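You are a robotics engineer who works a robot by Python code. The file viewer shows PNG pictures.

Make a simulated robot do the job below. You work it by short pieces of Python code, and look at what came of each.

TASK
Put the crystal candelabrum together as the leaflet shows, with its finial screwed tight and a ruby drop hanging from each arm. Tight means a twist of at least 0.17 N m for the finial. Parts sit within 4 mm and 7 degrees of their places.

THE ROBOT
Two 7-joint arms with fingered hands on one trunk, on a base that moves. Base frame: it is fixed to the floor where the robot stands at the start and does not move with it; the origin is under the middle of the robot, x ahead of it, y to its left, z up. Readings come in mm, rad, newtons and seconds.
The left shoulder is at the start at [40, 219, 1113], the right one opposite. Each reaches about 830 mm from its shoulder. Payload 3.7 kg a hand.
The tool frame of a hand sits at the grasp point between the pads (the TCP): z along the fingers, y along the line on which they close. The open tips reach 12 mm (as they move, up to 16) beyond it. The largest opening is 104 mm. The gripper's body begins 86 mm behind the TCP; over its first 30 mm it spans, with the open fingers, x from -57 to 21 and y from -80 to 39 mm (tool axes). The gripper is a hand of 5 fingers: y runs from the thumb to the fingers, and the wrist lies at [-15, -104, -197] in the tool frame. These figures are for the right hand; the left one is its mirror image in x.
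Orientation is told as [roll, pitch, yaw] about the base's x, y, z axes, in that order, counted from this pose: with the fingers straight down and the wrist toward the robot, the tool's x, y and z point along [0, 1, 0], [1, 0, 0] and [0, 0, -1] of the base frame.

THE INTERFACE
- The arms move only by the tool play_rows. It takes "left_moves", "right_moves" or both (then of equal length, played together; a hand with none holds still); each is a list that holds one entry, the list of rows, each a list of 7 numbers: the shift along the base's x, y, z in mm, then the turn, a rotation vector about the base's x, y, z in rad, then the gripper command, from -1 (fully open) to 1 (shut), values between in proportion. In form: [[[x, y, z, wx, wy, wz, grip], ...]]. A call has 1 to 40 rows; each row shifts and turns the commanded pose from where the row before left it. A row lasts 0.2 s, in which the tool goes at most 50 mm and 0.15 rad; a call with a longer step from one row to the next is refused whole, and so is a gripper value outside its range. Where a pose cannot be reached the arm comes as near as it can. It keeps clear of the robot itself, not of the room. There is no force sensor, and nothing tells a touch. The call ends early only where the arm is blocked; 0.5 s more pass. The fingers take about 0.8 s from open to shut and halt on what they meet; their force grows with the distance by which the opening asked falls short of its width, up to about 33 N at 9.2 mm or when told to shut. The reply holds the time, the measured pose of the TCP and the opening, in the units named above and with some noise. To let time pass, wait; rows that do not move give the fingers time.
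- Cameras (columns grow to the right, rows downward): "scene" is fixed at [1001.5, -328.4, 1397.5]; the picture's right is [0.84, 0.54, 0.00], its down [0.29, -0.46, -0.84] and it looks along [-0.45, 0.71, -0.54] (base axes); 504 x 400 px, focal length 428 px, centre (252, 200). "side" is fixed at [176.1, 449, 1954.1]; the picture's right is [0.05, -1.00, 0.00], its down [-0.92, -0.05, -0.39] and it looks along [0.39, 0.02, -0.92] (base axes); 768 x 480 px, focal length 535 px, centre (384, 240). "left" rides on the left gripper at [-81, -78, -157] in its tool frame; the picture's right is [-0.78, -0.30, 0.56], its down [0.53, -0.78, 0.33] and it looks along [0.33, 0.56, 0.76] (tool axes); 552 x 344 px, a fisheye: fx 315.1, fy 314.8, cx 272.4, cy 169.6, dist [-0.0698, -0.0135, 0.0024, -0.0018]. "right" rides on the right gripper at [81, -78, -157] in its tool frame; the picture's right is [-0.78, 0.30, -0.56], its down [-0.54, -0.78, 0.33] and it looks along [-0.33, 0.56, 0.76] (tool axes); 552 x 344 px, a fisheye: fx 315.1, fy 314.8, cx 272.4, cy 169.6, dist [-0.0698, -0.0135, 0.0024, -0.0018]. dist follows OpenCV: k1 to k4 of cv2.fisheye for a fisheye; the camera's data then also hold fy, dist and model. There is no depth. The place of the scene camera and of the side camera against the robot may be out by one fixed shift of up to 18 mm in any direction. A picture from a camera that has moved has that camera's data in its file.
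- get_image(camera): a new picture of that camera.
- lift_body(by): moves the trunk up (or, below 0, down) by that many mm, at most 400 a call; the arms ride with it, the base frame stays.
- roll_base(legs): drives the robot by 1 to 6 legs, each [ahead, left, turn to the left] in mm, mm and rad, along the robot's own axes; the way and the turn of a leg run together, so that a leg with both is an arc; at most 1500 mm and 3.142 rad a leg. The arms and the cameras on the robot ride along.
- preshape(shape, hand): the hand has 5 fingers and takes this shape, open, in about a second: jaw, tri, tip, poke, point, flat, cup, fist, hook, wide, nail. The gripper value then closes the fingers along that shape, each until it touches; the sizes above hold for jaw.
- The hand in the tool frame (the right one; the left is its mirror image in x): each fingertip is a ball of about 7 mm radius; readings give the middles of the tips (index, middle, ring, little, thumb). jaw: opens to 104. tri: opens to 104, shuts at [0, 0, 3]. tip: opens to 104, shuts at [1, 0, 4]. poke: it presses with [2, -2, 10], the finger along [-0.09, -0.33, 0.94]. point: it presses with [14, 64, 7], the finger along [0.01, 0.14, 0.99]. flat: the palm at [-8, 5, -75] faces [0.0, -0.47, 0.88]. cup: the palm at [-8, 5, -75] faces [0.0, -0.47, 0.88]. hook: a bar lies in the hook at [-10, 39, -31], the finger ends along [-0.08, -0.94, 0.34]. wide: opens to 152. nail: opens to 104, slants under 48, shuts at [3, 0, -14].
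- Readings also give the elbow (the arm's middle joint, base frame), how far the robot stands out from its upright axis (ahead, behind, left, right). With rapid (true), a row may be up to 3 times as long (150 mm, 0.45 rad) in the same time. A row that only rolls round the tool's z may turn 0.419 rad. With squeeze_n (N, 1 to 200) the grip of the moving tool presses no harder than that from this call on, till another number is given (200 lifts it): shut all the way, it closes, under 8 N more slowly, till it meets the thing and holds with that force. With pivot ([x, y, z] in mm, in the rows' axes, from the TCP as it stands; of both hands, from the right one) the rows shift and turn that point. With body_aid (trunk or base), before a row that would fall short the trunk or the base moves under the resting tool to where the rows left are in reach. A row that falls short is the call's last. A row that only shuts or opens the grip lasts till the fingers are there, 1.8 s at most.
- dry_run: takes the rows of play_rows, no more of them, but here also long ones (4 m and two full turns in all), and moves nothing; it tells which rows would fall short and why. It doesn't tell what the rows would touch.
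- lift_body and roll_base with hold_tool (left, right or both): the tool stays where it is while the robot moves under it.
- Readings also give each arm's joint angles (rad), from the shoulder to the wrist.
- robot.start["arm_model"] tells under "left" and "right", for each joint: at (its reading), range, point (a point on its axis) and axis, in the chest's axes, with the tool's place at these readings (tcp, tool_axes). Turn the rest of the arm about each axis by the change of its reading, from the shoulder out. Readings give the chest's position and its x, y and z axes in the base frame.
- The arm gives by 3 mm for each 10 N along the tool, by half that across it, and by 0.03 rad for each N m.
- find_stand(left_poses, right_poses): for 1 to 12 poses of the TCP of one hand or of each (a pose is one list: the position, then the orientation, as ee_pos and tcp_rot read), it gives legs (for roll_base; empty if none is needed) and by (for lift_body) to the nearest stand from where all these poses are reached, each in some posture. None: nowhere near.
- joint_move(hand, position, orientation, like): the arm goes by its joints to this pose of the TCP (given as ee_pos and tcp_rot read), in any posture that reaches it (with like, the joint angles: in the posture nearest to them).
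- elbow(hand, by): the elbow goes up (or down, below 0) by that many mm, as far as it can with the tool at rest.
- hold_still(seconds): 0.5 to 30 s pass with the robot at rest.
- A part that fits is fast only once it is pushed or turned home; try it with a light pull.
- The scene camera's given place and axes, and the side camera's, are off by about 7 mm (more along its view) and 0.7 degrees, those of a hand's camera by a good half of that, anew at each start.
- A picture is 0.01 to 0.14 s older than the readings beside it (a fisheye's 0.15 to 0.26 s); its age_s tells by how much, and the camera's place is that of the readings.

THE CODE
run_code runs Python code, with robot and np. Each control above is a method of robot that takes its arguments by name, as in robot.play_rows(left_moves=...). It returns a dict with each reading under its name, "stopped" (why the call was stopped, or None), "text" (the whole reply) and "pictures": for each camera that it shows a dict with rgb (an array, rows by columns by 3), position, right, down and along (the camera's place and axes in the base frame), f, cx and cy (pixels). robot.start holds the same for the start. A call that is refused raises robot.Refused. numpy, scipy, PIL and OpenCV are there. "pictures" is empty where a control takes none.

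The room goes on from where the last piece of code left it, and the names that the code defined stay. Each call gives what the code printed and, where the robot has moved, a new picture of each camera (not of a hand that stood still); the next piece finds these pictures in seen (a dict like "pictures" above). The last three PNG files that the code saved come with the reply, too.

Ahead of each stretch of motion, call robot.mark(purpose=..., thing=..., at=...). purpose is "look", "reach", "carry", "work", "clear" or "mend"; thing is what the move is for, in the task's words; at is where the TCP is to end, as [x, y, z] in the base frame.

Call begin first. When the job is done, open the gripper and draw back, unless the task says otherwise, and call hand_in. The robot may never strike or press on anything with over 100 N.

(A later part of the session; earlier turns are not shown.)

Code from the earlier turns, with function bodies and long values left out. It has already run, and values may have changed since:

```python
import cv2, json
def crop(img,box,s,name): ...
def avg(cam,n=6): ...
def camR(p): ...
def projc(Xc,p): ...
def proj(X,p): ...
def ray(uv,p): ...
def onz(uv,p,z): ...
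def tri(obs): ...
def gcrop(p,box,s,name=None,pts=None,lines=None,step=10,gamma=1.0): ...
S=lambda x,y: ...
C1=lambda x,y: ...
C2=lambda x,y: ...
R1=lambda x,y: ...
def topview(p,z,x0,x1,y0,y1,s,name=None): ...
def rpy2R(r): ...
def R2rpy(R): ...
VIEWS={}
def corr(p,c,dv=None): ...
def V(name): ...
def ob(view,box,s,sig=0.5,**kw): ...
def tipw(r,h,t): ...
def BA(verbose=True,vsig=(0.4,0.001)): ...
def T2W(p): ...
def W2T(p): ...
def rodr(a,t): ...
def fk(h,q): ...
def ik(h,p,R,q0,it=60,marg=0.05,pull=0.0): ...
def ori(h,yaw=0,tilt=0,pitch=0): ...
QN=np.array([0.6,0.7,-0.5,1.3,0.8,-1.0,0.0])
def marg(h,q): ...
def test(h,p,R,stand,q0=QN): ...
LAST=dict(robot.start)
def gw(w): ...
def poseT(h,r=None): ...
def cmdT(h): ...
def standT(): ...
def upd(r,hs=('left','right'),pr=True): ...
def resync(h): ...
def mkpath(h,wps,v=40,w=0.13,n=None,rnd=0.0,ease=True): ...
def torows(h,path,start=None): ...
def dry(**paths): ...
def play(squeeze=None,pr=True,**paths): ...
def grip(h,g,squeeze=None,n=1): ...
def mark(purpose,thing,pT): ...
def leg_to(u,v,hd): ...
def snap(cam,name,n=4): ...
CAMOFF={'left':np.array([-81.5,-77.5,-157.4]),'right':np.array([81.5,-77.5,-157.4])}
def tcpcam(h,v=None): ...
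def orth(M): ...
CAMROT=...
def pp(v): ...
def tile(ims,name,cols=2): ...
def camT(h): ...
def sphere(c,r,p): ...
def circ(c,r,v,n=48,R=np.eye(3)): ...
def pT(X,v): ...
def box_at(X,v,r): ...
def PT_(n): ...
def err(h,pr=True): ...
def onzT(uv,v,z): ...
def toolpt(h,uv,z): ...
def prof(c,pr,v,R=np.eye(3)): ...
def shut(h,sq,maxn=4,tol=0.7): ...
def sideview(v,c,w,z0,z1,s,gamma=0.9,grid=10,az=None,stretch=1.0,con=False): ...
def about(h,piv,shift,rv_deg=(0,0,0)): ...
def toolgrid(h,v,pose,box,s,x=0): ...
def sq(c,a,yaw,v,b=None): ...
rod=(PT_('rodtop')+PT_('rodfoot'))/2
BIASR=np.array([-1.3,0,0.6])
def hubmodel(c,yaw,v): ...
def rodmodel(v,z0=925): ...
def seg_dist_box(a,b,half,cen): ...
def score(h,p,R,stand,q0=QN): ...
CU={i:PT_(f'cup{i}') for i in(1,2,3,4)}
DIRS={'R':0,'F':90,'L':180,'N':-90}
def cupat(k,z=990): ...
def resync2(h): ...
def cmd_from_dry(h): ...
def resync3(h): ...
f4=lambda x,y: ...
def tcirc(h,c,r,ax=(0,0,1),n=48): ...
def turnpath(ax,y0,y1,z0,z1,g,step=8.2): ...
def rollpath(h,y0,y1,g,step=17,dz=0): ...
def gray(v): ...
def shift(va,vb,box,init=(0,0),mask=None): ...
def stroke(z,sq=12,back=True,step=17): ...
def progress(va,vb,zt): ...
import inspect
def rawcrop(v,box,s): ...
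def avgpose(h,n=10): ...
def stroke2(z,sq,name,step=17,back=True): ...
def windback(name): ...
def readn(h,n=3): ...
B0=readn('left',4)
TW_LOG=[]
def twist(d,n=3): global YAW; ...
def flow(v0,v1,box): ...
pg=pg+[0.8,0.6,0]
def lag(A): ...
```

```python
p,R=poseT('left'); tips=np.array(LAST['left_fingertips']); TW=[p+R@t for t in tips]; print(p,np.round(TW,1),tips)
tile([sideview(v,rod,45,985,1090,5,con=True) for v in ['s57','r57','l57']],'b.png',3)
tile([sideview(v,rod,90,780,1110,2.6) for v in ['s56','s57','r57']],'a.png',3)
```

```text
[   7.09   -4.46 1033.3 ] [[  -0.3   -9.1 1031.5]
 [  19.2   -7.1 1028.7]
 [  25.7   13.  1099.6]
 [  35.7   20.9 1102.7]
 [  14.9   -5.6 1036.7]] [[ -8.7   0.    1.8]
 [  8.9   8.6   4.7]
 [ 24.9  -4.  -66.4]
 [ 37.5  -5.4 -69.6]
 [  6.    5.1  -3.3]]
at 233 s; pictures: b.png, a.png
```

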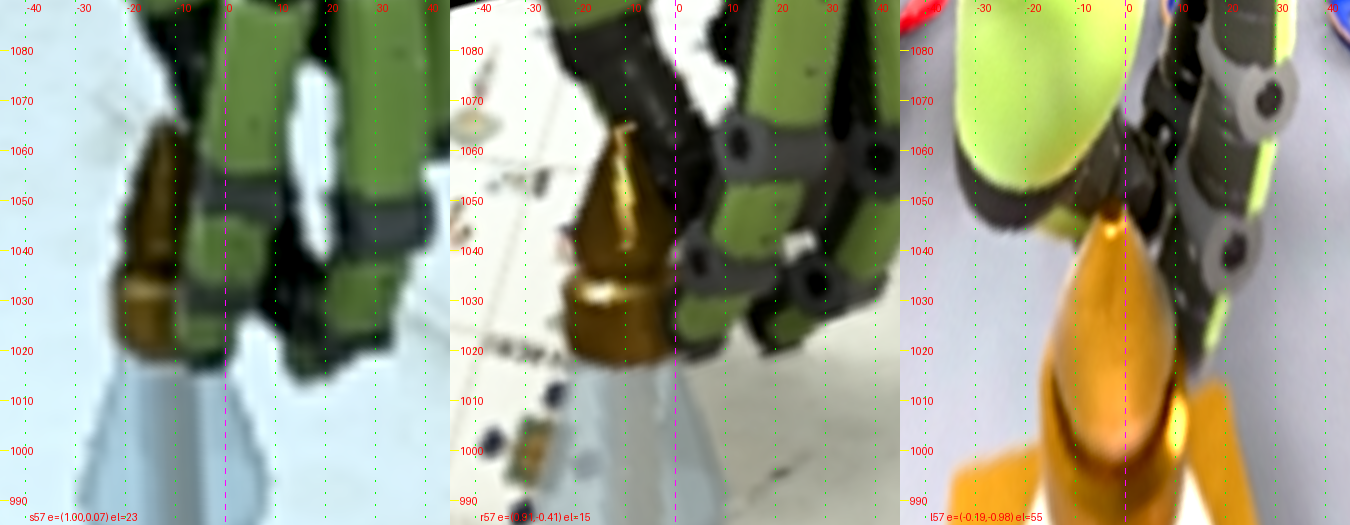

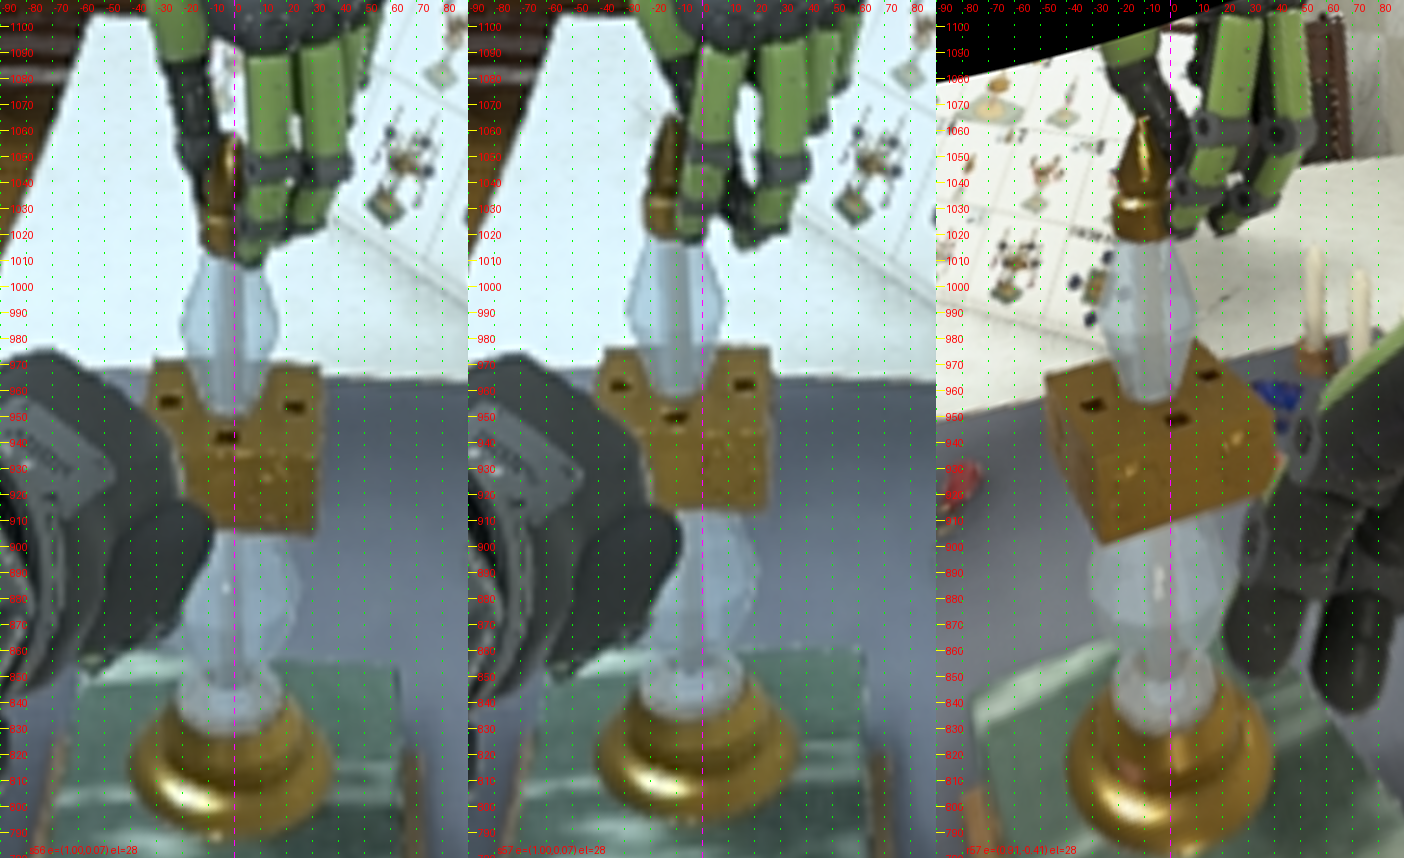

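```python
p,R=cmdT('left')
p1=p+np.array([18,-10,5.]); 
mark('mend','finial',p1)
play(left=mkpath('left',[(p1,R,1)],n=12),squeeze=8)
print(LAST['left_fingertips'])
snap('scene','s58'); snap('right','r58'); snap('left','l58')
for a,b in [('s56','s58'),('s52a','s58')]: print(a,b,'hub',flow(a,b,(276,155,300,185)),'marble',flow(a,b,(250,215,310,246)))
tile([sideview(v,rod,45,985,1090,5,con=True) for v in ['s58','r58','l58']],'b.png',3)
tile([rawcrop(v,(270,28,302,84),12) for v in ['r53','r55','r56','r58']],'a.png',4)
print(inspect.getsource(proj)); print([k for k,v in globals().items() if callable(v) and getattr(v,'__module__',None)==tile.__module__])
```

```text
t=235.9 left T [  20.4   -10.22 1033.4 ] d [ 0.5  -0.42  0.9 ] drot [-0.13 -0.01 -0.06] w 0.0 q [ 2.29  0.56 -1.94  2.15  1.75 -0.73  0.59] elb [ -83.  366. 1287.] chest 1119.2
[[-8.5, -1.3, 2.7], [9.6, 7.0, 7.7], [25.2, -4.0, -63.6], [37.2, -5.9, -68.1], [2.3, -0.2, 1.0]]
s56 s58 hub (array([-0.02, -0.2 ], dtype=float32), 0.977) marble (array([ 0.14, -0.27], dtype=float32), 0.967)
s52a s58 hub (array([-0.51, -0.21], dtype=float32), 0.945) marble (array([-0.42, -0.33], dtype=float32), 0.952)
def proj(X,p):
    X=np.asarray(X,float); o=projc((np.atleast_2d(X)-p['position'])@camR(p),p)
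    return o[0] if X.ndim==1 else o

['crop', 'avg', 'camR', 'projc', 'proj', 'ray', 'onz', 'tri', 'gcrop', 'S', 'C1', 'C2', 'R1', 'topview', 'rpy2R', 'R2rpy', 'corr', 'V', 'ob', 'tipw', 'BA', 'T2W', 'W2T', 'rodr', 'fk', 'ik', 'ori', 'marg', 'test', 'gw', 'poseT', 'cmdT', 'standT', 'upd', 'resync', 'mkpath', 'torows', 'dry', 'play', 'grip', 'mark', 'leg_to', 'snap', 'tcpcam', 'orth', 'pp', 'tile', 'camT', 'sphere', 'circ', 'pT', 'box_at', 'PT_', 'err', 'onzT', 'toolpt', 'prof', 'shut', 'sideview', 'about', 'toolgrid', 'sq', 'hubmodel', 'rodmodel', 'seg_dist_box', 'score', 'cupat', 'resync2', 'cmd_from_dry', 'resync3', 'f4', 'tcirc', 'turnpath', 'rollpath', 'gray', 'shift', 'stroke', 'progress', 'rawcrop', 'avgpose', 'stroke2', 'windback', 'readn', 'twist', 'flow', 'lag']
at 236 s; pictures: scene, left, side, b.png, a.png
```

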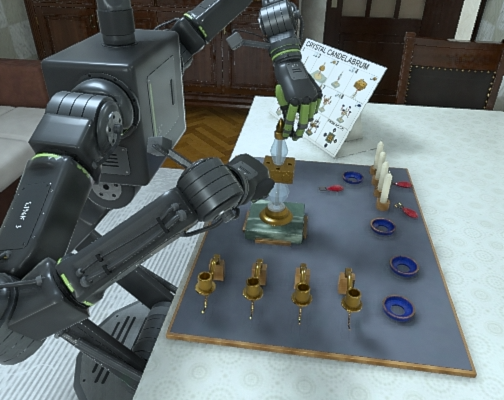

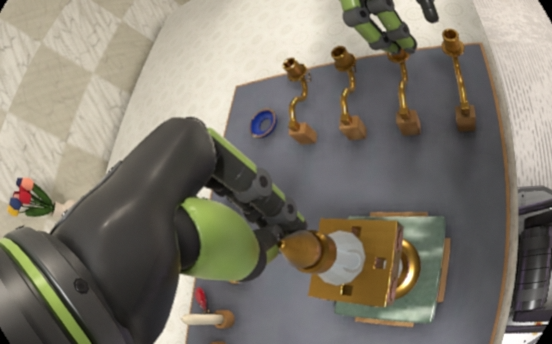

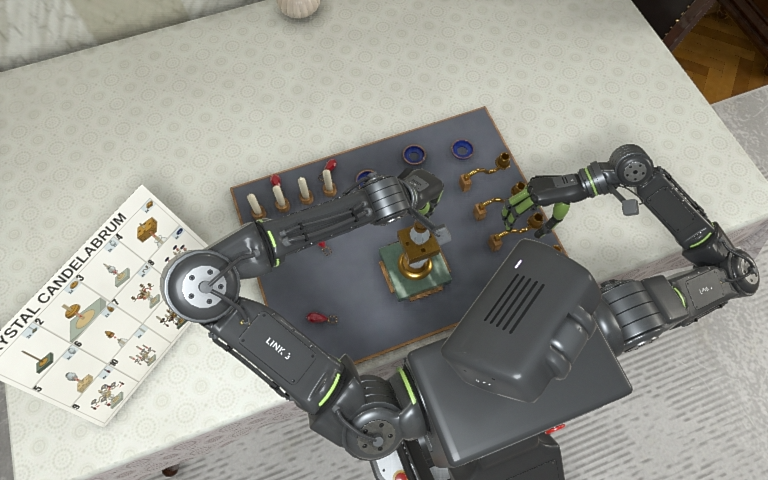

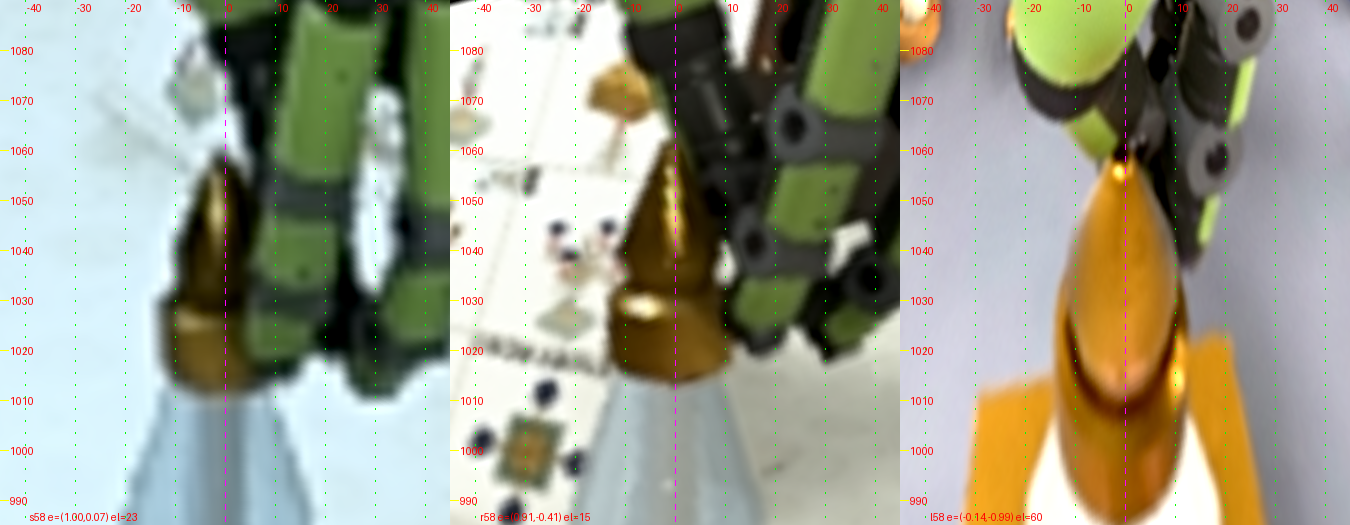

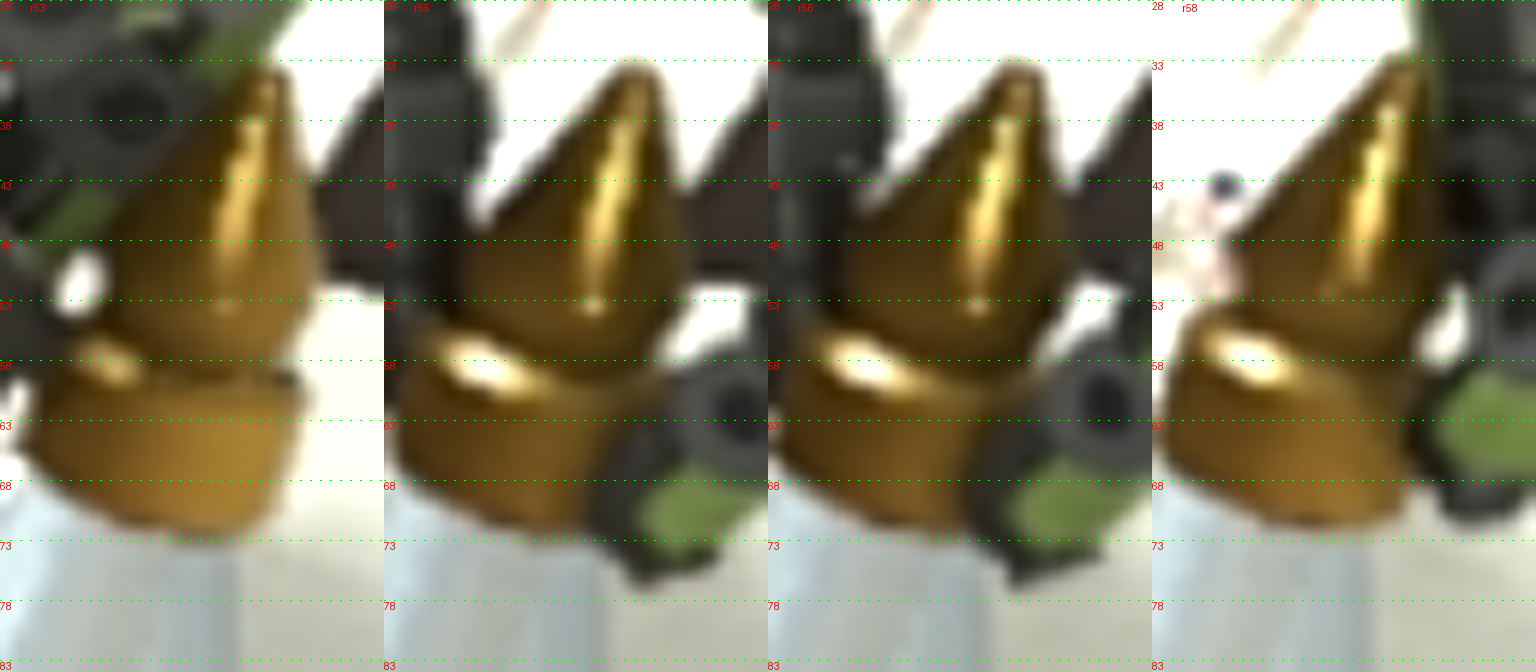

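```python
print(CU, QN, BIASR)
print({k:LAST[k] for k in LAST if k not in ('text',)})
```

```text
{1: array([ -98.27, -287.82,  876.91]), 2: array([ -13.14, -287.48,  876.88]), 3: array([  71.98, -287.8 ,  876.82]), 4: array([ 156.82, -287.38,  876.93])} [ 0.6  0.7 -0.5  1.3  0.8 -1.   0. ] [-1.3  0.   0.6]
{'stopped': None, 'time': 235.9, 'left_ee_pos': [642.4, 406.8, 1033.4], 'left_tcp_rot': [-0.001, -0.002, -0.584], 'left_grip_width': 0.0, 'left_shape': 'tri', 'left_fingertips': [[-8.5, -1.3, 2.7], [9.6, 7.0, 7.7], [25.2, -4.0, -63.6], [37.2, -5.9, -68.1], [2.3, -0.2, 1.0]], 'left_joint angles': [2.288, 0.557, -1.936, 2.15, 1.754, -0.73, 0.595], 'left_elbow': [391.8, 705.9, 1287.3], 'right_ee_pos': [642.5, 202.4, 990.8], 'right_tcp_rot': [0.439, -0.35, 1.469], 'right_grip_width': 52.2, 'right_shape': 'tri', 'right_fingertips': [[9.1, 32.9, 4.1], [-9.2, 33.8, 4.6], [-25.1, -7.4, -54.4], [-36.5, -8.2, -62.0], [0.7, -33.7, 4.0]], 'right_joint angles': [-0.051, 1.14, 0.302, 2.29, 2.147, -1.246, -0.311], 'right_elbow': [567.6, -179.5, 984.0], 'trunk travel left (down, up)': [-350.0, 122.0], 'robot x, y, heading': [312.5, 266.1, 0.428], 'stands out': [427.0, 375.0, 440.0, 588.0], 'chest position': [310.9, 263.6, 1119.2], 'chest axes': [[0.9108, 0.4128, -0.0009], [-0.4128, 0.9108, 0.0011], [0.0012, -0.0006, 1.0]], 'pictures': {'scene': {'position': array([1001.5, -328.4, 1397.5]), 'right': array([0.84, 0.54, 0.  ]), 'down': array([ 0.29, -0.46, -0.84]), 'along': array([-0.45,  0.71, -0.54]), 'f': 427.7, 'cx': 252.0, 'cy': 200.0, 'age_s': 0.022, 'rgb': array([[[112, 119, 114],
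        [ 98, 104,  98],
        [ 96, 102,  94],
        ...,
        [122, 133, 126],
        [123, 134, 126],
        [129, 141, 134]],

       [[115, 124, 119],
        [105, 112, 106],
        [ 96, 103,  94],
        ...,
        [121, 132, 124],
        [122, 133, 127],
        [135, 146, 141]],

       [[117, 127, 123],
        [107, 115, 109],
        [ 98, 104,  97],
        ...,
        [121, 131, 124],
        [121, 131, 127],
        [146, 157, 155]],

       ...,

       [[ 52,  60,  65],
        [ 49,  55,  59],
        [ 42,  48,  51],
        ...,
        [218, 241, 243],
        [217, 241, 242],
        [215, 239, 240]],

       [[ 74,  82,  86],
        [ 58,  65,  69],
        [ 50,  56,  60],
        ...,
        [212, 235, 236],
        [215, 239, 239],
        [216, 241, 242]],

       [[ 77,  85,  90],
        [ 53,  60,  65],
        [ 50,  56,  60],
        ...,
        [213, 237, 237],
        [215, 239, 240],
        [216, 240, 243]]], shape=(400, 504, 3), dtype=uint8)}, 'right': {'position': array([ 345. ,  130.4, 1207.4]), 'right': array([ 0.3 , -0.77,  0.56]), 'down': array([-0.78, -0.54, -0.33]), 'along': array([ 0.56, -0.34, -0.76]), 'f': 315.1, 'cx': 272.4, 'cy': 169.6, 'fy': 314.8, 'dist': array([-0.07, -0.01,  0.  , -0.  ]), 'model': 'fisheye', 'age_s': 0.192, 'rgb': array([[[0, 0, 0],
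        [0, 0, 0],
        [0, 0, 0],
        ...,
        [1, 1, 1],
        [0, 0, 1],
        [0, 0, 0]],

       [[0, 0, 0],
        [0, 0, 0],
        [0, 0, 0],
        ...,
        [0, 0, 1],
        [0, 0, 1],
        [0, 0, 1]],

       [[0, 0, 0],
        [0, 0, 0],
        [0, 0, 0],
        ...,
        [0, 0, 0],
        [0, 0, 1],
        [0, 0, 0]],

       ...,

       [[0, 0, 0],
        [0, 0, 1],
        [0, 0, 0],
        ...,
        [0, 0, 0],
        [0, 0, 0],
        [0, 0, 1]],

       [[0, 0, 0],
        [0, 0, 1],
        [0, 0, 0],
        ...,
        [0, 1, 1],
        [0, 0, 0],
        [0, 0, 0]],

       [[0, 0, 0],
        [0, 0, 0],
        [0, 0, 0],
        ...,
        [0, 1, 1],
        [0, 0, 0],
        [0, 0, 0]]], shape=(344, 552, 3), dtype=uint8)}, 'left': {'position': array([ 105.1,  478.1, 1226.9]), 'right': array([-0.29, -0.78, -0.56]), 'down': array([-0.78,  0.53, -0.33]), 'along': array([ 0.56,  0.33, -0.76]), 'f': 315.1, 'cx': 272.4, 'cy': 169.6, 'fy': 314.8, 'dist': array([-0.07, -0.01,  0.  , -0.  ]), 'model': 'fisheye', 'age_s': 0.163, 'rgb': array([[[0, 0, 0],
        [1, 1, 0],
        [1, 1, 0],
        ...,
        [0, 0, 0],
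        [0, 0, 0],
        [0, 0, 0]],

       [[0, 0, 0],
        [0, 0, 0],
        [0, 0, 0],
        ...,
        [0, 0, 0],
        [0, 0, 0],
        [0, 0, 0]],

       [[0, 1, 1],
        [1, 1, 2],
        [0, 0, 0],
        ...,
        [0, 0, 0],
        [0, 0, 0],
        [1, 0, 0]],

       ...,

       [[0, 0, 0],
        [0, 0, 0],
        [0, 0, 0],
        ...,
        [0, 0, 0],
        [0, 0, 0],
        [1, 0, 1]],

       [[0, 0, 0],
        [0, 1, 0],
        [0, 1, 0],
        ...,
        [0, 0, 0],
        [0, 0, 0],
        [1, 0, 0]],

       [[0, 1, 0],
        [0, 1, 0],
        [0, 1, 0],
        ...,
        [1, 0, 0],
        [0, 0, 0],
        [0, 0, 0]]], shape=(344, 552, 3), dtype=uint8)}, 'side': {'position': array([ 176.1,  449. , 1954.1]), 'right': array([ 0.05, -1.  ,  0.  ]), 'down': array([-0.92, -0.05, -0.39]), 'along': array([ 0.39,  0.02, -0.92]), 'f': 534.9, 'cx': 384.0, 'cy': 240.0, 'age_s': 0.018, 'rgb': array([[[162, 162, 146],
        [164, 163, 148],
        [163, 162, 147],
        ...,
        [ 33,  16,   4],
        [ 32,  16,   4],
        [ 30,  15,   3]],

       [[167, 166, 152],
        [169, 168, 155],
        [169, 169, 155],
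        ...,
        [ 32,  16,   4],
        [ 30,  15,   3],
        [ 32,  17,   5]],

       [[174, 174, 160],
        [174, 174, 161],
        [171, 171, 158],
        ...,
        [ 32,  16,   4],
        [ 30,  15,   3],
        [ 30,  15,   3]],

       ...,

       [[136, 134, 130],
        [150, 149, 144],
        [153, 152, 147],
        ...,
        [170, 168, 164],
        [167, 165, 162],
        [163, 162, 158]],

       [[144, 143, 138],
        [156, 155, 150],
        [158, 157, 151],
        ...,
        [170, 169, 164],
        [166, 165, 161],
        [165, 164, 159]],

       [[145, 144, 139],
        [154, 154, 148],
        [153, 152, 146],
        ...,
        [166, 165, 159],
        [162, 161, 156],
        [159, 159, 153]]], shape=(480, 768, 3), dtype=uint8)}}, 'arm_model': {'left': {'at': [1.71514, 2.24641, -1.08228, 1.91428, 1.88461, -1.54444, -0.26093], 'range': [[-1.15192, 2.96706], [-0.40143, 2.56563], [-2.56563, 2.56563], [0.03491, 2.51327], [-2.86234, 2.86234], [-2.00713, 2.00713], [-3.00197, 3.00197]], 'point': [[40.1, 148.1, -7.1], [40.1, 216.6, -6.9], [-18.8, 290.9, -15.3], [-144.0, 475.2, -23.6], [-77.7, 517.6, 31.2], [79.0, 568.5, 143.0], [112.1, 568.7, 99.0]], 'axis': [[0.0, -1.0, -0.0023], [-0.1437, -0.0023, 0.9896], [0.6189, -0.7805, 0.0881], [0.4893, 0.2954, -0.8206], [-0.787, -0.256, -0.5614], [0.2065, -0.9667, 0.1513], [-0.602, -0.0036, 0.7985]], 'slides': [False, False, False, False, False, False, False], 'tcp': [183.5, 554.4, -54.3], 'tool_axes': [[-0.0004, 1.0, 0.0041], [1.0, 0.0004, 0.0002], [0.0002, 0.0041, -1.0]]}, 'right': {'at': [1.89351, 0.19338, -1.4666, 1.86995, -1.86331, 1.69803, -1.49976], 'range': [[-1.15192, 2.96706], [-0.40143, 2.56563], [-2.56563, 2.56563], [0.03491, 2.51327], [-2.86234, 2.86234], [-2.00713,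 2.00713], [-3.00197, 3.00197]], 'point': [[40.1, -153.2, -7.8], [40.1, -221.7, -7.9], [128.6, -240.1, 21.6], [338.3, -263.4, 93.9], [344.5, -168.6, 106.6], [318.1, 28.3, 119.2], [351.2, 28.5, 75.2]], 'axis': [[0.0, -1.0, -0.0023], [0.3171, 0.0022, -0.9484], [0.9307, -0.193, 0.3107], [-0.3343, -0.1043, 0.9367], [-0.1325, 0.9892, 0.0628], [-0.797, -0.0686, -0.6], [0.6013, 0.003, -0.7991]], 'slides': [False, False, False, False, False, False, False], 'tcp': [422.4, 44.1, -78.1], 'tool_axes': [[0.0001, 1.0, 0.0039], [1.0, -0.0001, -0.0007], [-0.0007, 0.0039, -1.0]]}}, "left joints allow a turn about the tool's z of": [3.316, -2.443], "right joints allow a turn about the tool's z of": [0.698, -3.142]}
at 236 s; pictures: none, as the robot has not moved
```

```python
LAST.pop('pictures',None)
```

```text
at 236 s; pictures: none, as the robot has not moved
```

```python
print([k for k in VIEWS][:70])
tile([sideview('l58',[-13,-240],75,780,890,5,az=0 if False else None),sideview('r58',[-98,-240],75,780,890,5)],'a.png',2)
gcrop(V('l58'),(270,15,500,150),5,'b.png')
gcrop(V('s58'),(190,245,375,335),7,'c.png')
```

```text
['scene0', 'side0', 'left0', 'right0', 'right1', 'left1', 'left2', 'right2', 'right3', 'left3', 'left4', 'right4', 'left5', 'tmp', 'left6', 'right6', 'side6', 'scene6', 'left7', 'right8', 'scene8', 'left8', 'left9', 'right9', 'scene9', 'left10', 'right10', 'scene10', 'left11', 'right11', 'scene11', 'left12', 'scene12', 'left13', 'scene13', 'right13', 'left14', 'right14', 'scene14', 'left15', 'right15', 'scene15', 'left16', 'right16', 'scene16', 'left17', 'right17', 'scene17', 'left18', 'right18', 'scene18', 'left19', 'right19', 'scene19', 'right20', 'left21', 'right21', 'scene21', 'left22', 'right22', 'scene22', 'left23', 'right23', 'scene23', 'right24', 'left25',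 'right25', 'scene25', 'left26', 'right26']
at 236 s; pictures: a.png, b.png, c.png
```

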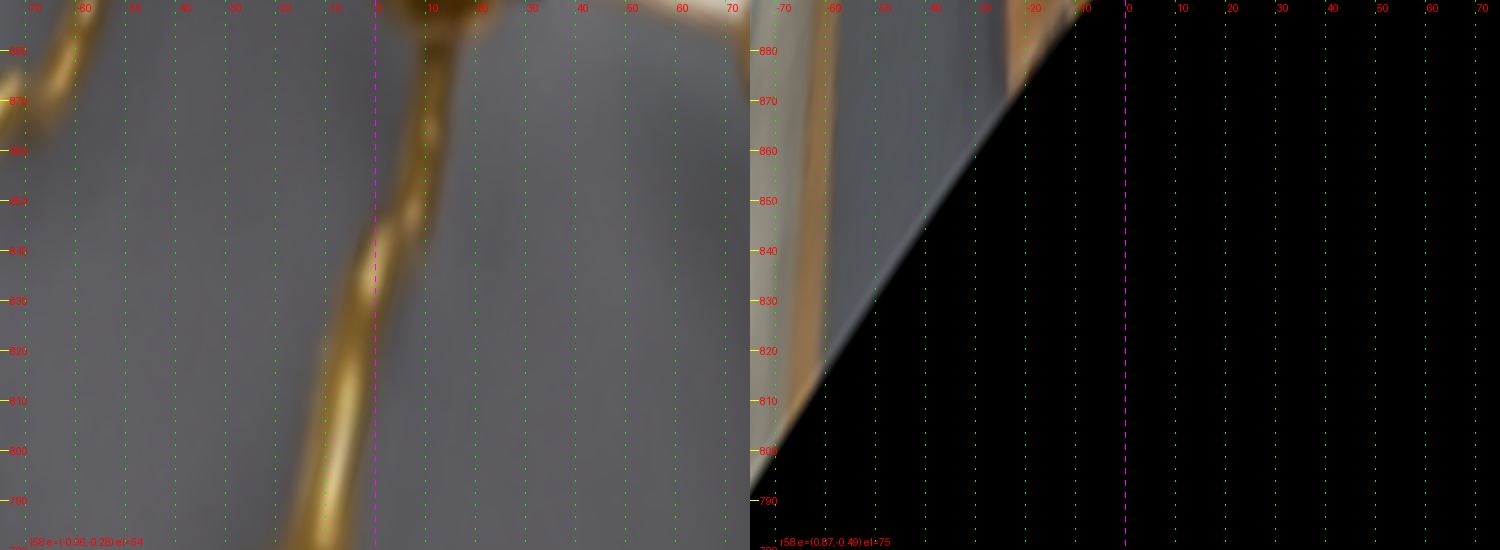

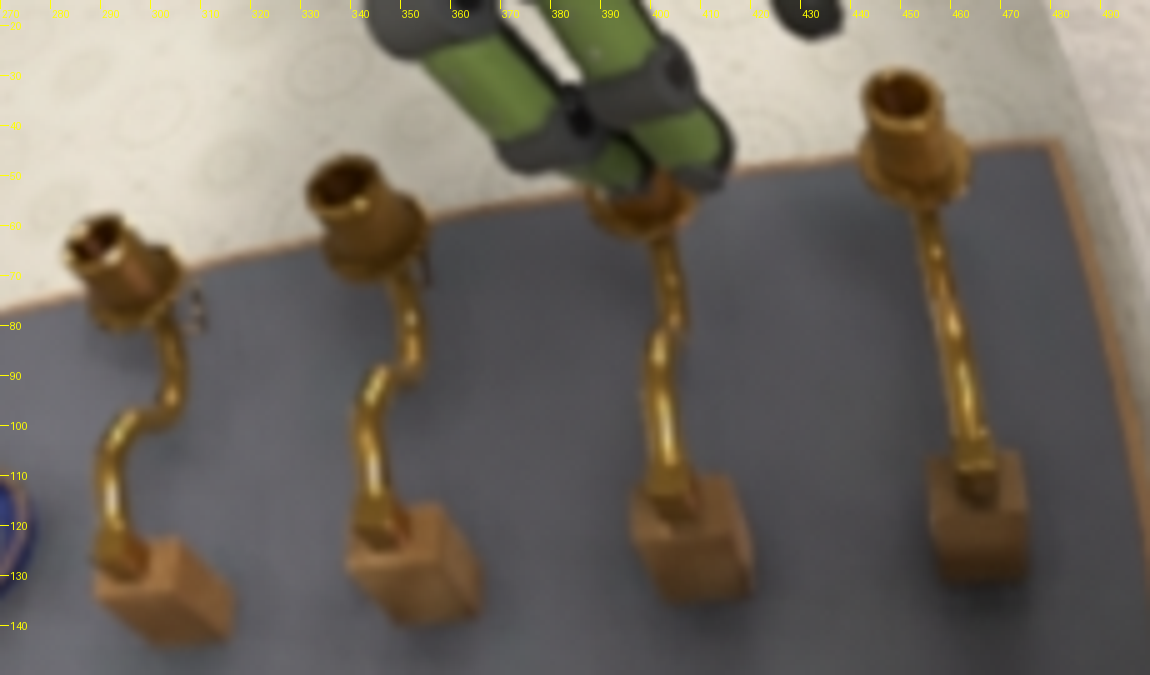

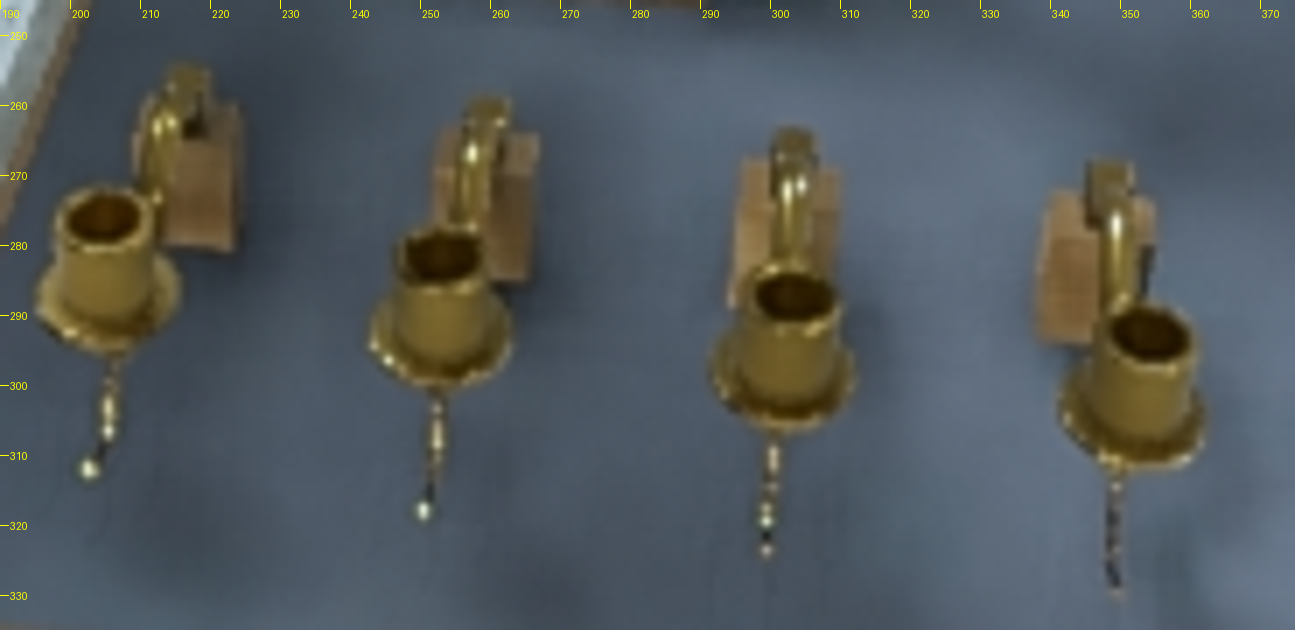

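```python
import time,itertools
print(DIRS, rod)
rod=np.array([1.5,1.8]) if False else rod
PL={'R':0,'F':90,'L':180,'N':-90}
def plc(k,z=992): a=np.radians(PL[k]-90); return np.array([rod[0]+118*np.cos(a),rod[1]+118*np.sin(a),z])
t0=time.time()
def bestq(h,p,R,st):
    s,q=score(h,p,R,st)
    return s
RES={}
for st in [(-345,0,1120),(-345,0,1200),(-400,0,1160),(-400,80,1200),(-460,0,1160),(-345,120,1200),(-520,60,1160)]:
    print('stand',st)
    ys=list(range(-90,211,30))
    print('  yaw   ',ys)
    for i in (1,2,4): print('  cup',i,np.array([min(bestq('right',CU[i]+[0,0,-9],ori('right',y),st),0.99) for y in ys]))
    for k in 'RFLN': print('  pl ',k,np.array([min(bestq('right',plc(k,1010),ori('right',y),st),0.99) for y in ys]))
    if time.time()-t0>100: break
print(time.time()-t0)
```

```text
{'R': 0, 'F': 90, 'L': 180, 'N': -90} [  2.27   0.97 926.16]
stand (-345, 0, 1120)
  yaw    [-90, -60, -30, 0, 30, 60, 90, 120, 150, 180, 210]
  cup 1 [-0.32 -0.6  -0.87 -0.7  -0.33  0.04  0.2   0.32  0.2   0.07 -1.17]
  cup 2 [-0.16  0.02 -0.26 -0.19  0.08  0.28  0.47  0.34  0.13  0.06 -1.19]
  cup 4 [ 0.05  0.08  0.22  0.54  0.68  0.68  0.41  0.13  0.02  0.02 -0.32]
  pl  R [ 0.04  0.2   0.16  0.05  0.07  0.21  0.4   0.35  0.16  0.03 -2.12]
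  pl  F [-1.51 -1.06  0.2   0.3   0.43  0.58  0.53  0.32  0.05  0.02 -1.46]
  pl  L [-2.03 -1.59  0.15  0.32  0.43  0.55  0.56  0.47  0.3   0.04 -2.58]
  pl  N [-1.65 -0.04 -0.26 -0.3  -0.14 -0.11  0.1   0.28  0.4   0.26 -2.25]
stand (-345, 0, 1200)
  yaw    [-90, -60, -30, 0, 30, 60, 90, 120, 150, 180, 210]
  cup 1 [-0.14 -0.36 -0.66 -0.46 -0.1   0.14  0.29  0.4   0.32  0.14 -0.84]
  cup 2 [ 0.05  0.12  0.02  0.04  0.18  0.37  0.55  0.45  0.21  0.11 -0.87]
  cup 4 [0.09 0.04 0.37 0.61 0.76 0.8  0.5  0.22 0.05 0.02 0.02]
  pl  R [-0.96  0.15  0.1  -0.08 -0.04  0.15  0.35  0.44  0.23  0.1  -1.85]
  pl  F [-1.21 -0.73 -0.32  0.24  0.46  0.65  0.61  0.4   0.13  0.02 -1.13]
  pl  L [-1.65 -1.21 -0.78  0.25  0.29  0.51  0.58  0.5   0.36  0.12 -2.19]
  pl  N [-1.2  -0.81 -0.26 -0.06 -0.31 -0.27  0.03  0.23  0.4   0.33 -1.91]
stand (-400, 0, 1160)
  yaw    [-90, -60, -30, 0, 30, 60, 90, 120, 150, 180, 210]
  cup 1 [-0.02 -0.14 -0.4  -0.3   0.04  0.23  0.4   0.45  0.19  0.09 -1.05]
  cup 2 [ 0.03  0.03  0.13  0.15  0.29  0.49  0.61  0.32  0.13  0.06 -0.89]
  cup 4 [ 0.08  0.06  0.36  0.7   0.84  0.69  0.39  0.11 -0.13 -0.17  0.02]
  pl  R [-1.09  0.16  0.21  0.18  0.22  0.37  0.53  0.34  0.14  0.02 -2.01]
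  pl  F [-1.28 -0.75  0.15  0.19  0.5   0.63  0.53  0.27  0.02 -0.38 -0.34]
  pl  L [-1.75 -1.29 -0.85  0.29  0.35  0.56  0.54  0.44  0.24  0.02 -1.89]
  pl  N [-1.49 -1.09  0.11  0.07  0.02  0.07  0.23  0.43  0.39  0.21 -2.24]
stand (-400, 80, 1200)
  yaw    [-90, -60, -30, 0, 30, 60, 90, 120, 150, 180, 210]
  cup 1 [ 0.1   0.05  0.02  0.11  0.28  0.47  0.64  0.43  0.18  0.08 -0.25]
  cup 2 [ 0.14  0.06  0.26  0.33  0.5   0.72  0.57  0.27  0.1   0.06 -0.02]
  cup 4 [ 0.07  0.26  0.58  0.88  0.92  0.66  0.33 -0.33 -0.41 -0.44 -0.07]
  pl  R [-0.67  0.13  0.11  0.11  0.2   0.38  0.52  0.29  0.11  0.02 -1.69]
  pl  F [-0.88 -0.38  0.15  0.25  0.55  0.65  0.52  0.26  0.02  0.02 -0.79]
  pl  L [-1.39 -0.93 -0.53  0.23  0.35  0.51  0.65  0.5   0.26  0.05 -2.13]
  pl  N [-1.05  0.02  0.02 -0.31 -0.38 -0.16  0.13  0.32  0.35  0.2  -1.89]
stand (-460, 0, 1160)
  yaw    [-90, -60, -30, 0, 30, 60, 90, 120, 150, 180, 210]
  cup 1 [ 0.03  0.02  0.05  0.07  0.21  0.41  0.61  0.35  0.14  0.07 -1.01]
  cup 2 [ 0.05  0.05  0.23  0.36  0.5   0.72  0.52  0.25  0.09  0.02 -0.8 ]
  cup 4 [ 0.09  0.21  0.47  0.75  0.84  0.65 -0.12 -0.58 -0.72 -0.82 -0.38]
  pl  R [-1.02  0.14  0.16  0.28  0.44  0.6   0.49  0.26  0.06  0.02 -2.  ]
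  pl  F [-0.1  -1.15  0.08  0.31  0.57  0.64  0.48 -0.17 -0.53 -0.62 -0.59]
  pl  L [-0.3  -0.03 -0.67  0.28  0.44  0.52  0.48  0.34  0.06 -0.25 -0.98]
  pl  N [-1.49 -1.08  0.25  0.24  0.18  0.26  0.44  0.5   0.3   0.11 -2.23]
stand (-345, 120, 1200)
  yaw    [-90, -60, -30, 0, 30, 60, 90, 120, 150, 180, 210]
  cup 1 [ 0.06 -0.17 -0.1   0.11  0.29  0.47  0.48  0.68  0.26  0.1   0.02]
  cup 2 [0.14 0.19 0.17 0.27 0.46 0.55 0.66 0.31 0.11 0.06 0.02]
  cup 4 [ 0.12  0.24  0.64  0.79  0.97  0.67  0.33  0.08 -0.04 -0.19  0.07]
  pl  R [ 0.02  0.06 -0.16 -0.2   0.04  0.23  0.43  0.3   0.11  0.03 -1.62]
  pl  F [-0.86 -0.42  0.16  0.21  0.44  0.61  0.54  0.3   0.08  0.02 -1.86]
  pl  L [-1.31 -0.88  0.22  0.22  0.16  0.25  0.43  0.53  0.33  0.14 -2.07]
  pl  N [-0.88 -0.07 -0.44 -0.77 -0.84 -0.57 -0.2   0.1   0.24  0.23 -1.86]
stand (-520, 60, 1160)
  yaw    [-90, -60, -30, 0, 30, 60, 90, 120, 150, 180, 210]
  cup 1 [ 0.1   0.06  0.3   0.35  0.52  0.75  0.49  0.2   0.06  0.02 -0.18]
  cup 2 [0.13 0.04 0.43 0.66 0.83 0.68 0.37 0.1  0.02 0.02 0.04]
  cup 4 [-0.22  0.5   0.69  0.88  0.6  -0.4  -0.84 -1.25 -1.35 -1.43 -0.94]
  pl  R [-0.65  0.12  0.15  0.32  0.56  0.57  0.39  0.12  0.02 -0.02 -0.08]
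  pl  F [-0.36  0.08  0.2   0.45  0.64  0.62 -0.19 -0.57 -0.89 -0.98 -1.03]
  pl  L [-0.13  0.04 -0.34  0.19  0.51  0.62  0.54  0.3  -0.24 -0.36 -0.68]
  pl  N [-1.27  0.16  0.21  0.25  0.27  0.4   0.57  0.39  0.17  0.02 -2.14]
15.28532361984253
at 236 s; pictures: none, as the robot has not moved
```

```python
print(CAMOFF, CAMROT['left'])
ST=(-490,40,1160)
def campix(h,p,R,X):
    c=p+R@CAMOFF[h]; d=(R@CAMROT[h]).T@(np.array(X,float)-c); th=np.arctan2(np.hypot(d[0],d[1]),d[2]); r=315*th*(1-0.07*th**2)
    return np.array([272+r*d[0]/np.hypot(d[0],d[1]),170+r*d[1]/np.hypot(d[0],d[1])]).round(),c.round()
cam=np.array([-215,95,1065.])
for yaw in (-30,-10,10,25):
  for tilt in (0,20):
    for pitch in (25,45):
        R=ori('left',yaw,tilt,pitch); p=cam-R@CAMOFF['left']; s,q=score('left',p,R,ST)
        print(yaw,tilt,pitch,p.round(),round(s,2),campix('left',p,R,[0,24,960])[0],campix('left',p,R,[0,118,990])[0],campix('left',p,R,[0,-118,990])[0],(p+R@[15,-104,-197]).round())
for i,ph,k in [(4,-60,'L'),(3,-60,'F'),(3,-45,'F'),(2,90,'R'),(1,90,'N'),(1,120,'N')]:
    print(i,ph,k,[round(score('right',p,ori('right',y),ST)[0],2) for p,y in [(CU[i]+[0,0,-9],ph),(CU[i]+[0,0,40],ph),(plc(k,1040),ph+PL[k]),(plc(k,990),ph+PL[k])]])
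```

```text
{'left': array([ -81.5,  -77.5, -157.4]), 'right': array([  81.5,  -77.5, -157.4])} [[-0.78  0.53  0.33]
 [-0.3  -0.78  0.56]
 [ 0.56  0.33  0.76]]
-30 0 25 [-56.  97. 955.] 0.12 [301. 126.] [192. 193.] [374.   3.] [-202.  199. 1090.]
-30 0 45 [ -30.   83. 1009.] 0.12 [359. 217.] [242. 270.] [438.  92.] [-207.  202. 1074.]
-30 20 25 [-78.  42. 938.] 0.21 [221. 157.] [104. 200.] [324.  50.] [-185.  198. 1058.]
-30 20 45 [-49.  25. 996.] 0.24 [263. 257.] [140. 287.] [366. 149.] [-182.  196. 1049.]
-10 0 25 [-66. 152. 955.] -0.05 [380.  70.] [263. 118.] [463. -35.] [-238.  197. 1090.]
-10 0 45 [ -37.  146. 1009.] -0.06 [441. 163.] [323. 205.] [520.  47.] [-244.  198. 1074.]
-10 20 25 [-69.  92. 938.] 0.09 [312. 117.] [187. 140.] [426.  31.] [-222.  202. 1058.]
-10 20 45 [-35.  86. 996.] 0.11 [355. 217.] [228. 238.] [463. 118.] [-218.  201. 1049.]
10 0 25 [-94. 199. 955.] -0.29 [464.  31.] [344.  55.] [549. -48.] [-272.  183. 1090.]
10 0 45 [ -66.  204. 1009.] -0.29 [520. 119.] [407. 146.] [593.  17.] [-278.  182. 1074.]
10 20 25 [-77. 143. 938.] -0.11 [407.  94.] [280.  95.] [523.  32.] [-259.  193. 1058.]
10 20 45 [-43. 149. 996.] -0.04 [447. 187.] [323. 196.] [552.  99.] [-254.  194. 1049.]
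25 0 25 [-125.  227.  955.] -0.33 [525.  16.] [408.  18.] [609. -38.] [-293.  165. 1090.]
25 0 45 [ -99.  239. 1009.] -0.3 [576.  96.] [470. 108.] [640.   7.] [-298.  163. 1074.]
25 20 25 [-94. 177. 938.] -0.26 [477.  90.] [354.  72.] [589.  49.] [-282.  179. 1058.]
25 20 45 [-62. 191. 996.] -0.19 [513. 172.] [395. 169.] [612.  95.] [-279.  180. 1049.]
4 -60 L [np.float64(0.35), np.float64(0.26), np.float64(0.33), np.float64(0.38)]
3 -60 F [np.float64(0.12), np.float64(0.02), np.float64(0.57), np.float64(0.63)]
3 -45 F [np.float64(0.26), np.float64(0.17), np.float64(0.61), np.float64(0.67)]
2 90 R [np.float64(0.44), np.float64(0.38), np.float64(0.4), np.float64(0.46)]
1 90 N [np.float64(0.56), np.float64(0.49), np.float64(0.25), np.float64(0.21)]
1 120 N [np.float64(0.27), np.float64(0.2), np.float64(0.23), np.float64(0.19)]
at 236 s; pictures: none, as the robot has not moved
```

```python
for cam,o in [([-250,190,1070.],(-40,10,35)),([-240,200,1070.],(-45,10,30)),([-230,200,1060.],(-40,0,35))]:
    R=ori('left',*o); p=np.array(cam)-R@CAMOFF['left']; s,q=score('left',p,R,ST)
    print(o,p.round(),round(s,2),campix('left',p,R,[0,24,960])[0],campix('left',p,R,[0,118,990])[0],campix('left',p,R,[0,-118,990])[0],(p+R@[15,-104,-197]).round())
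RLo=ori('left',-40,10,35); pLo=np.array([-250,190,1070.])-RLo@CAMOFF['left']
st=np.array(standT()[:3]); dS=np.array(ST)-st; print(dS,pLo-dS)
p,R=cmdT('left')
pathL=mkpath('left',[(p+[3,-2,52],R,1),([25,60,1092],ori('left',-52,3,10),gw(30)),(pLo-dS+[0,-10,40],ori('left',-43,8,28),gw(40)),(pLo-dS,RLo,gw(42))],v=30,rnd=0.6)
print(len(pathL),[np.round(a[0]) for a in pathL]); print(dry(left=pathL))
```

```text
(-40, 10, 35) [-93. 127. 976.] 0.09 [297. 155.] [212. 191.] [354.  70.] [-211.  290. 1073.]
(-45, 10, 30) [-95. 130. 962.] 0.16 [274. 138.] [192. 178.] [326.  53.] [-192.  296. 1076.]
(-40, 0, 35) [-60. 164. 976.] 0.13 [349. 118.] [266. 162.] [393.  30.] [-202.  302. 1077.]
[-149.37   42.42   40.8 ] [ 56.36  84.95 935.08]
12 [array([  20.,  -10., 1040.]), array([  22.,  -10., 1060.]), array([  23.,   -1., 1081.]), array([  24.,   22., 1088.]), array([  26.,   48., 1087.]), array([  30.,   61., 1072.]), array([  37.,   66., 1046.]), array([  45.,   69., 1018.]), array([ 52.,  73., 991.]), array([ 56.,  78., 963.]), array([ 56.,  83., 942.]), array([ 56.,  85., 935.])]
every row is in reach
left fingertips at the last pose, as now bent (base frame): [[633.0, 500.0, 933.0], [648.0, 514.0, 932.0], [610.0, 553.0, 979.0], [610.0, 566.0, 982.0], [638.0, 511.0, 934.0]]
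at 236 s; pictures: scene, side
```

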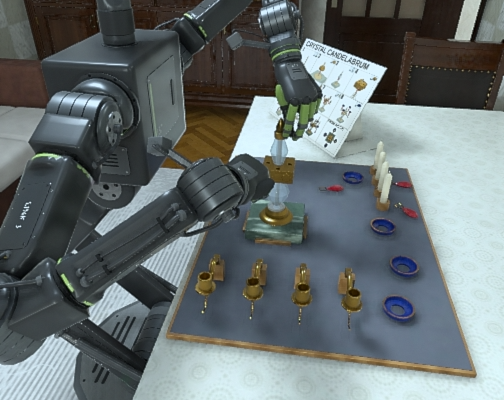

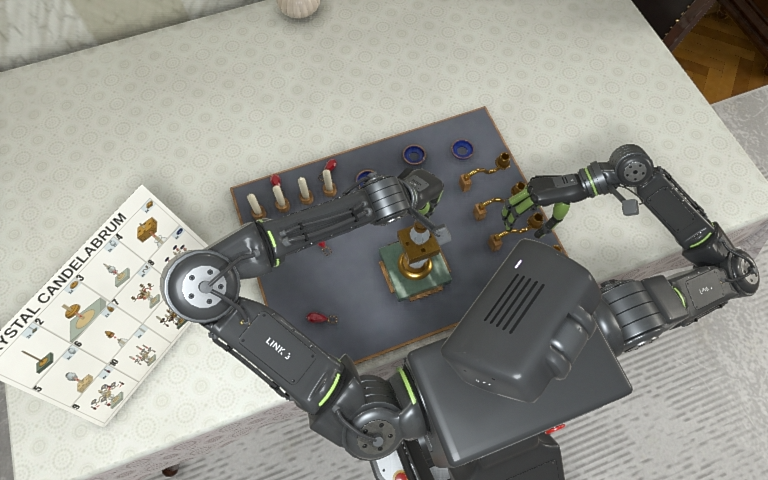

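```python
RLo=ori('left',-45,10,28); pLo=np.array([-125,180,980.]); print(score('left',pLo,RLo,ST)[0],campix('left',pLo,RLo,[0,24,960]))
p,R=cmdT('left')
pathL=mkpath('left',[(p+[3,-2,54],R,1),([24,65,1092],ori('left',-54,3,10),gw(20)),(pLo-dS,RLo,gw(42))],v=32,rnd=0.6)
print([np.round(a[0]) for a in pathL])
mark('clear','finial',pLo-dS); play(left=pathL,squeeze=25)
mark('reach','arm',CU[4]+[0,0,-9])
r=robot.lift_body(by=float(round(dS[2]))); LAST.update({k:v for k,v in r.items() if k!='pictures'}); print(r['stopped'])
r=robot.roll_base(legs=[leg_to(ST[0],ST[1],0)]); LAST.update({k:v for k,v in r.items() if k!='pictures'}); print(r['stopped'])
for h in ('left','right'): resync3(h)
upd(r); print(standT())
```

```text
0.08764997404171604 (array([286., 122.]), array([-267.,  247., 1093.]))
[array([  20.,  -10., 1040.]), array([  22.,  -10., 1062.]), array([  23.,   -1., 1082.]), array([  23.,   24., 1089.]), array([  24.,   52., 1088.]), array([  24.,   72., 1073.]), array([  24.,   86., 1048.]), array([  24.,   99., 1021.]), array([ 24., 112., 993.]), array([ 24., 125., 966.]), array([ 24., 134., 946.]), array([ 24., 138., 939.])]
t=238.9 left T [ 24.89 137.96 946.2 ] d [0.52 0.38 7.  ] drot [ 0.16  0.05 -0.01] w 40.7 q [ 1.9   1.45 -2.15  2.43  1.2  -0.23  0.38] elb [-245.  530. 1121.] chest 1120.9
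None
None
t=242.1 left T [-129.42  180.23  986.7 ] d [-1.37  2.61  0.95] drot [0.02 0.07 0.03] w 40.9 q [ 1.9   1.45 -2.15  2.43  1.22 -0.24  0.36] elb [-396.  572. 1161.] chest 1158.7
t=242.1 right T [-218.31 -154.22 1039.1 ] d [-0.88  0.73 -6.12] drot [ 0.04  0.   -0.05] w 52.2 q [-0.04  1.16  0.31  2.29  2.16 -1.24 -0.3 ] elb [-438. -472. 1028.] chest 1158.7
(np.float64(-493.4562668753452), np.float64(38.51185118178793), np.float64(1158.7), np.float64(-0.07740636840076916))
at 242 s; pictures: scene, right, left, side
```

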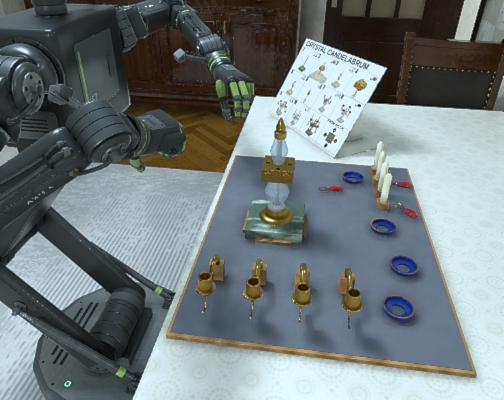

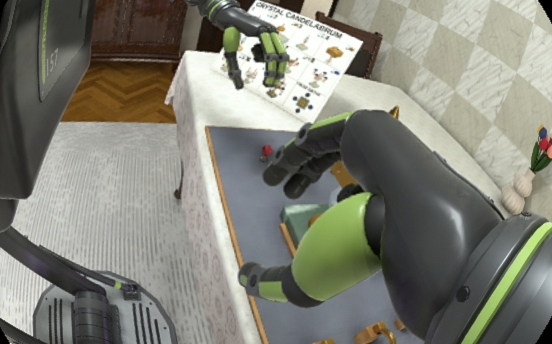

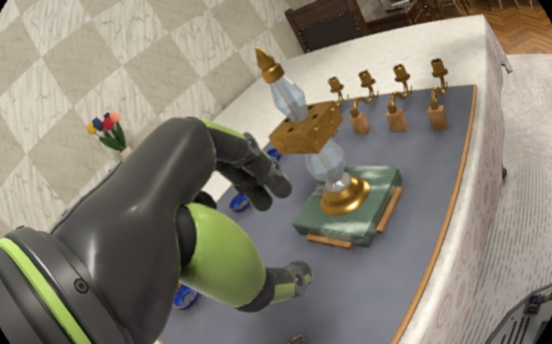

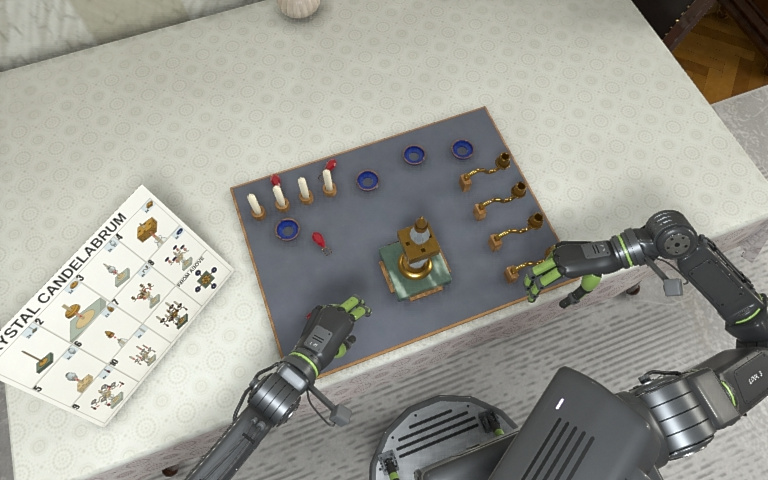

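```python
snap('scene','s60');snap('side','d60');snap('left','l60')
hubc=np.array([1.5,1.5,955.5])
ims=[gcrop(V(v),box_at(hubc,v,r),s,lines=hubmodel(hubc,0,v)) for v,r,s in [('s60',28,10),('d60',28,10),('l60',40,7)]]
ims+=[gcrop(V(v),box_at(hubc,v,r),s) for v,r,s in [('s60',28,10),('d60',28,10),('l60',40,7)]]
tile(ims,'a.png',3)
tile([sideview(v,hubc,30,990,1070,8,con=True) for v in ['s60','l60']],'b.png',2)
```

```text
at 242 s; pictures: a.png, b.png
```

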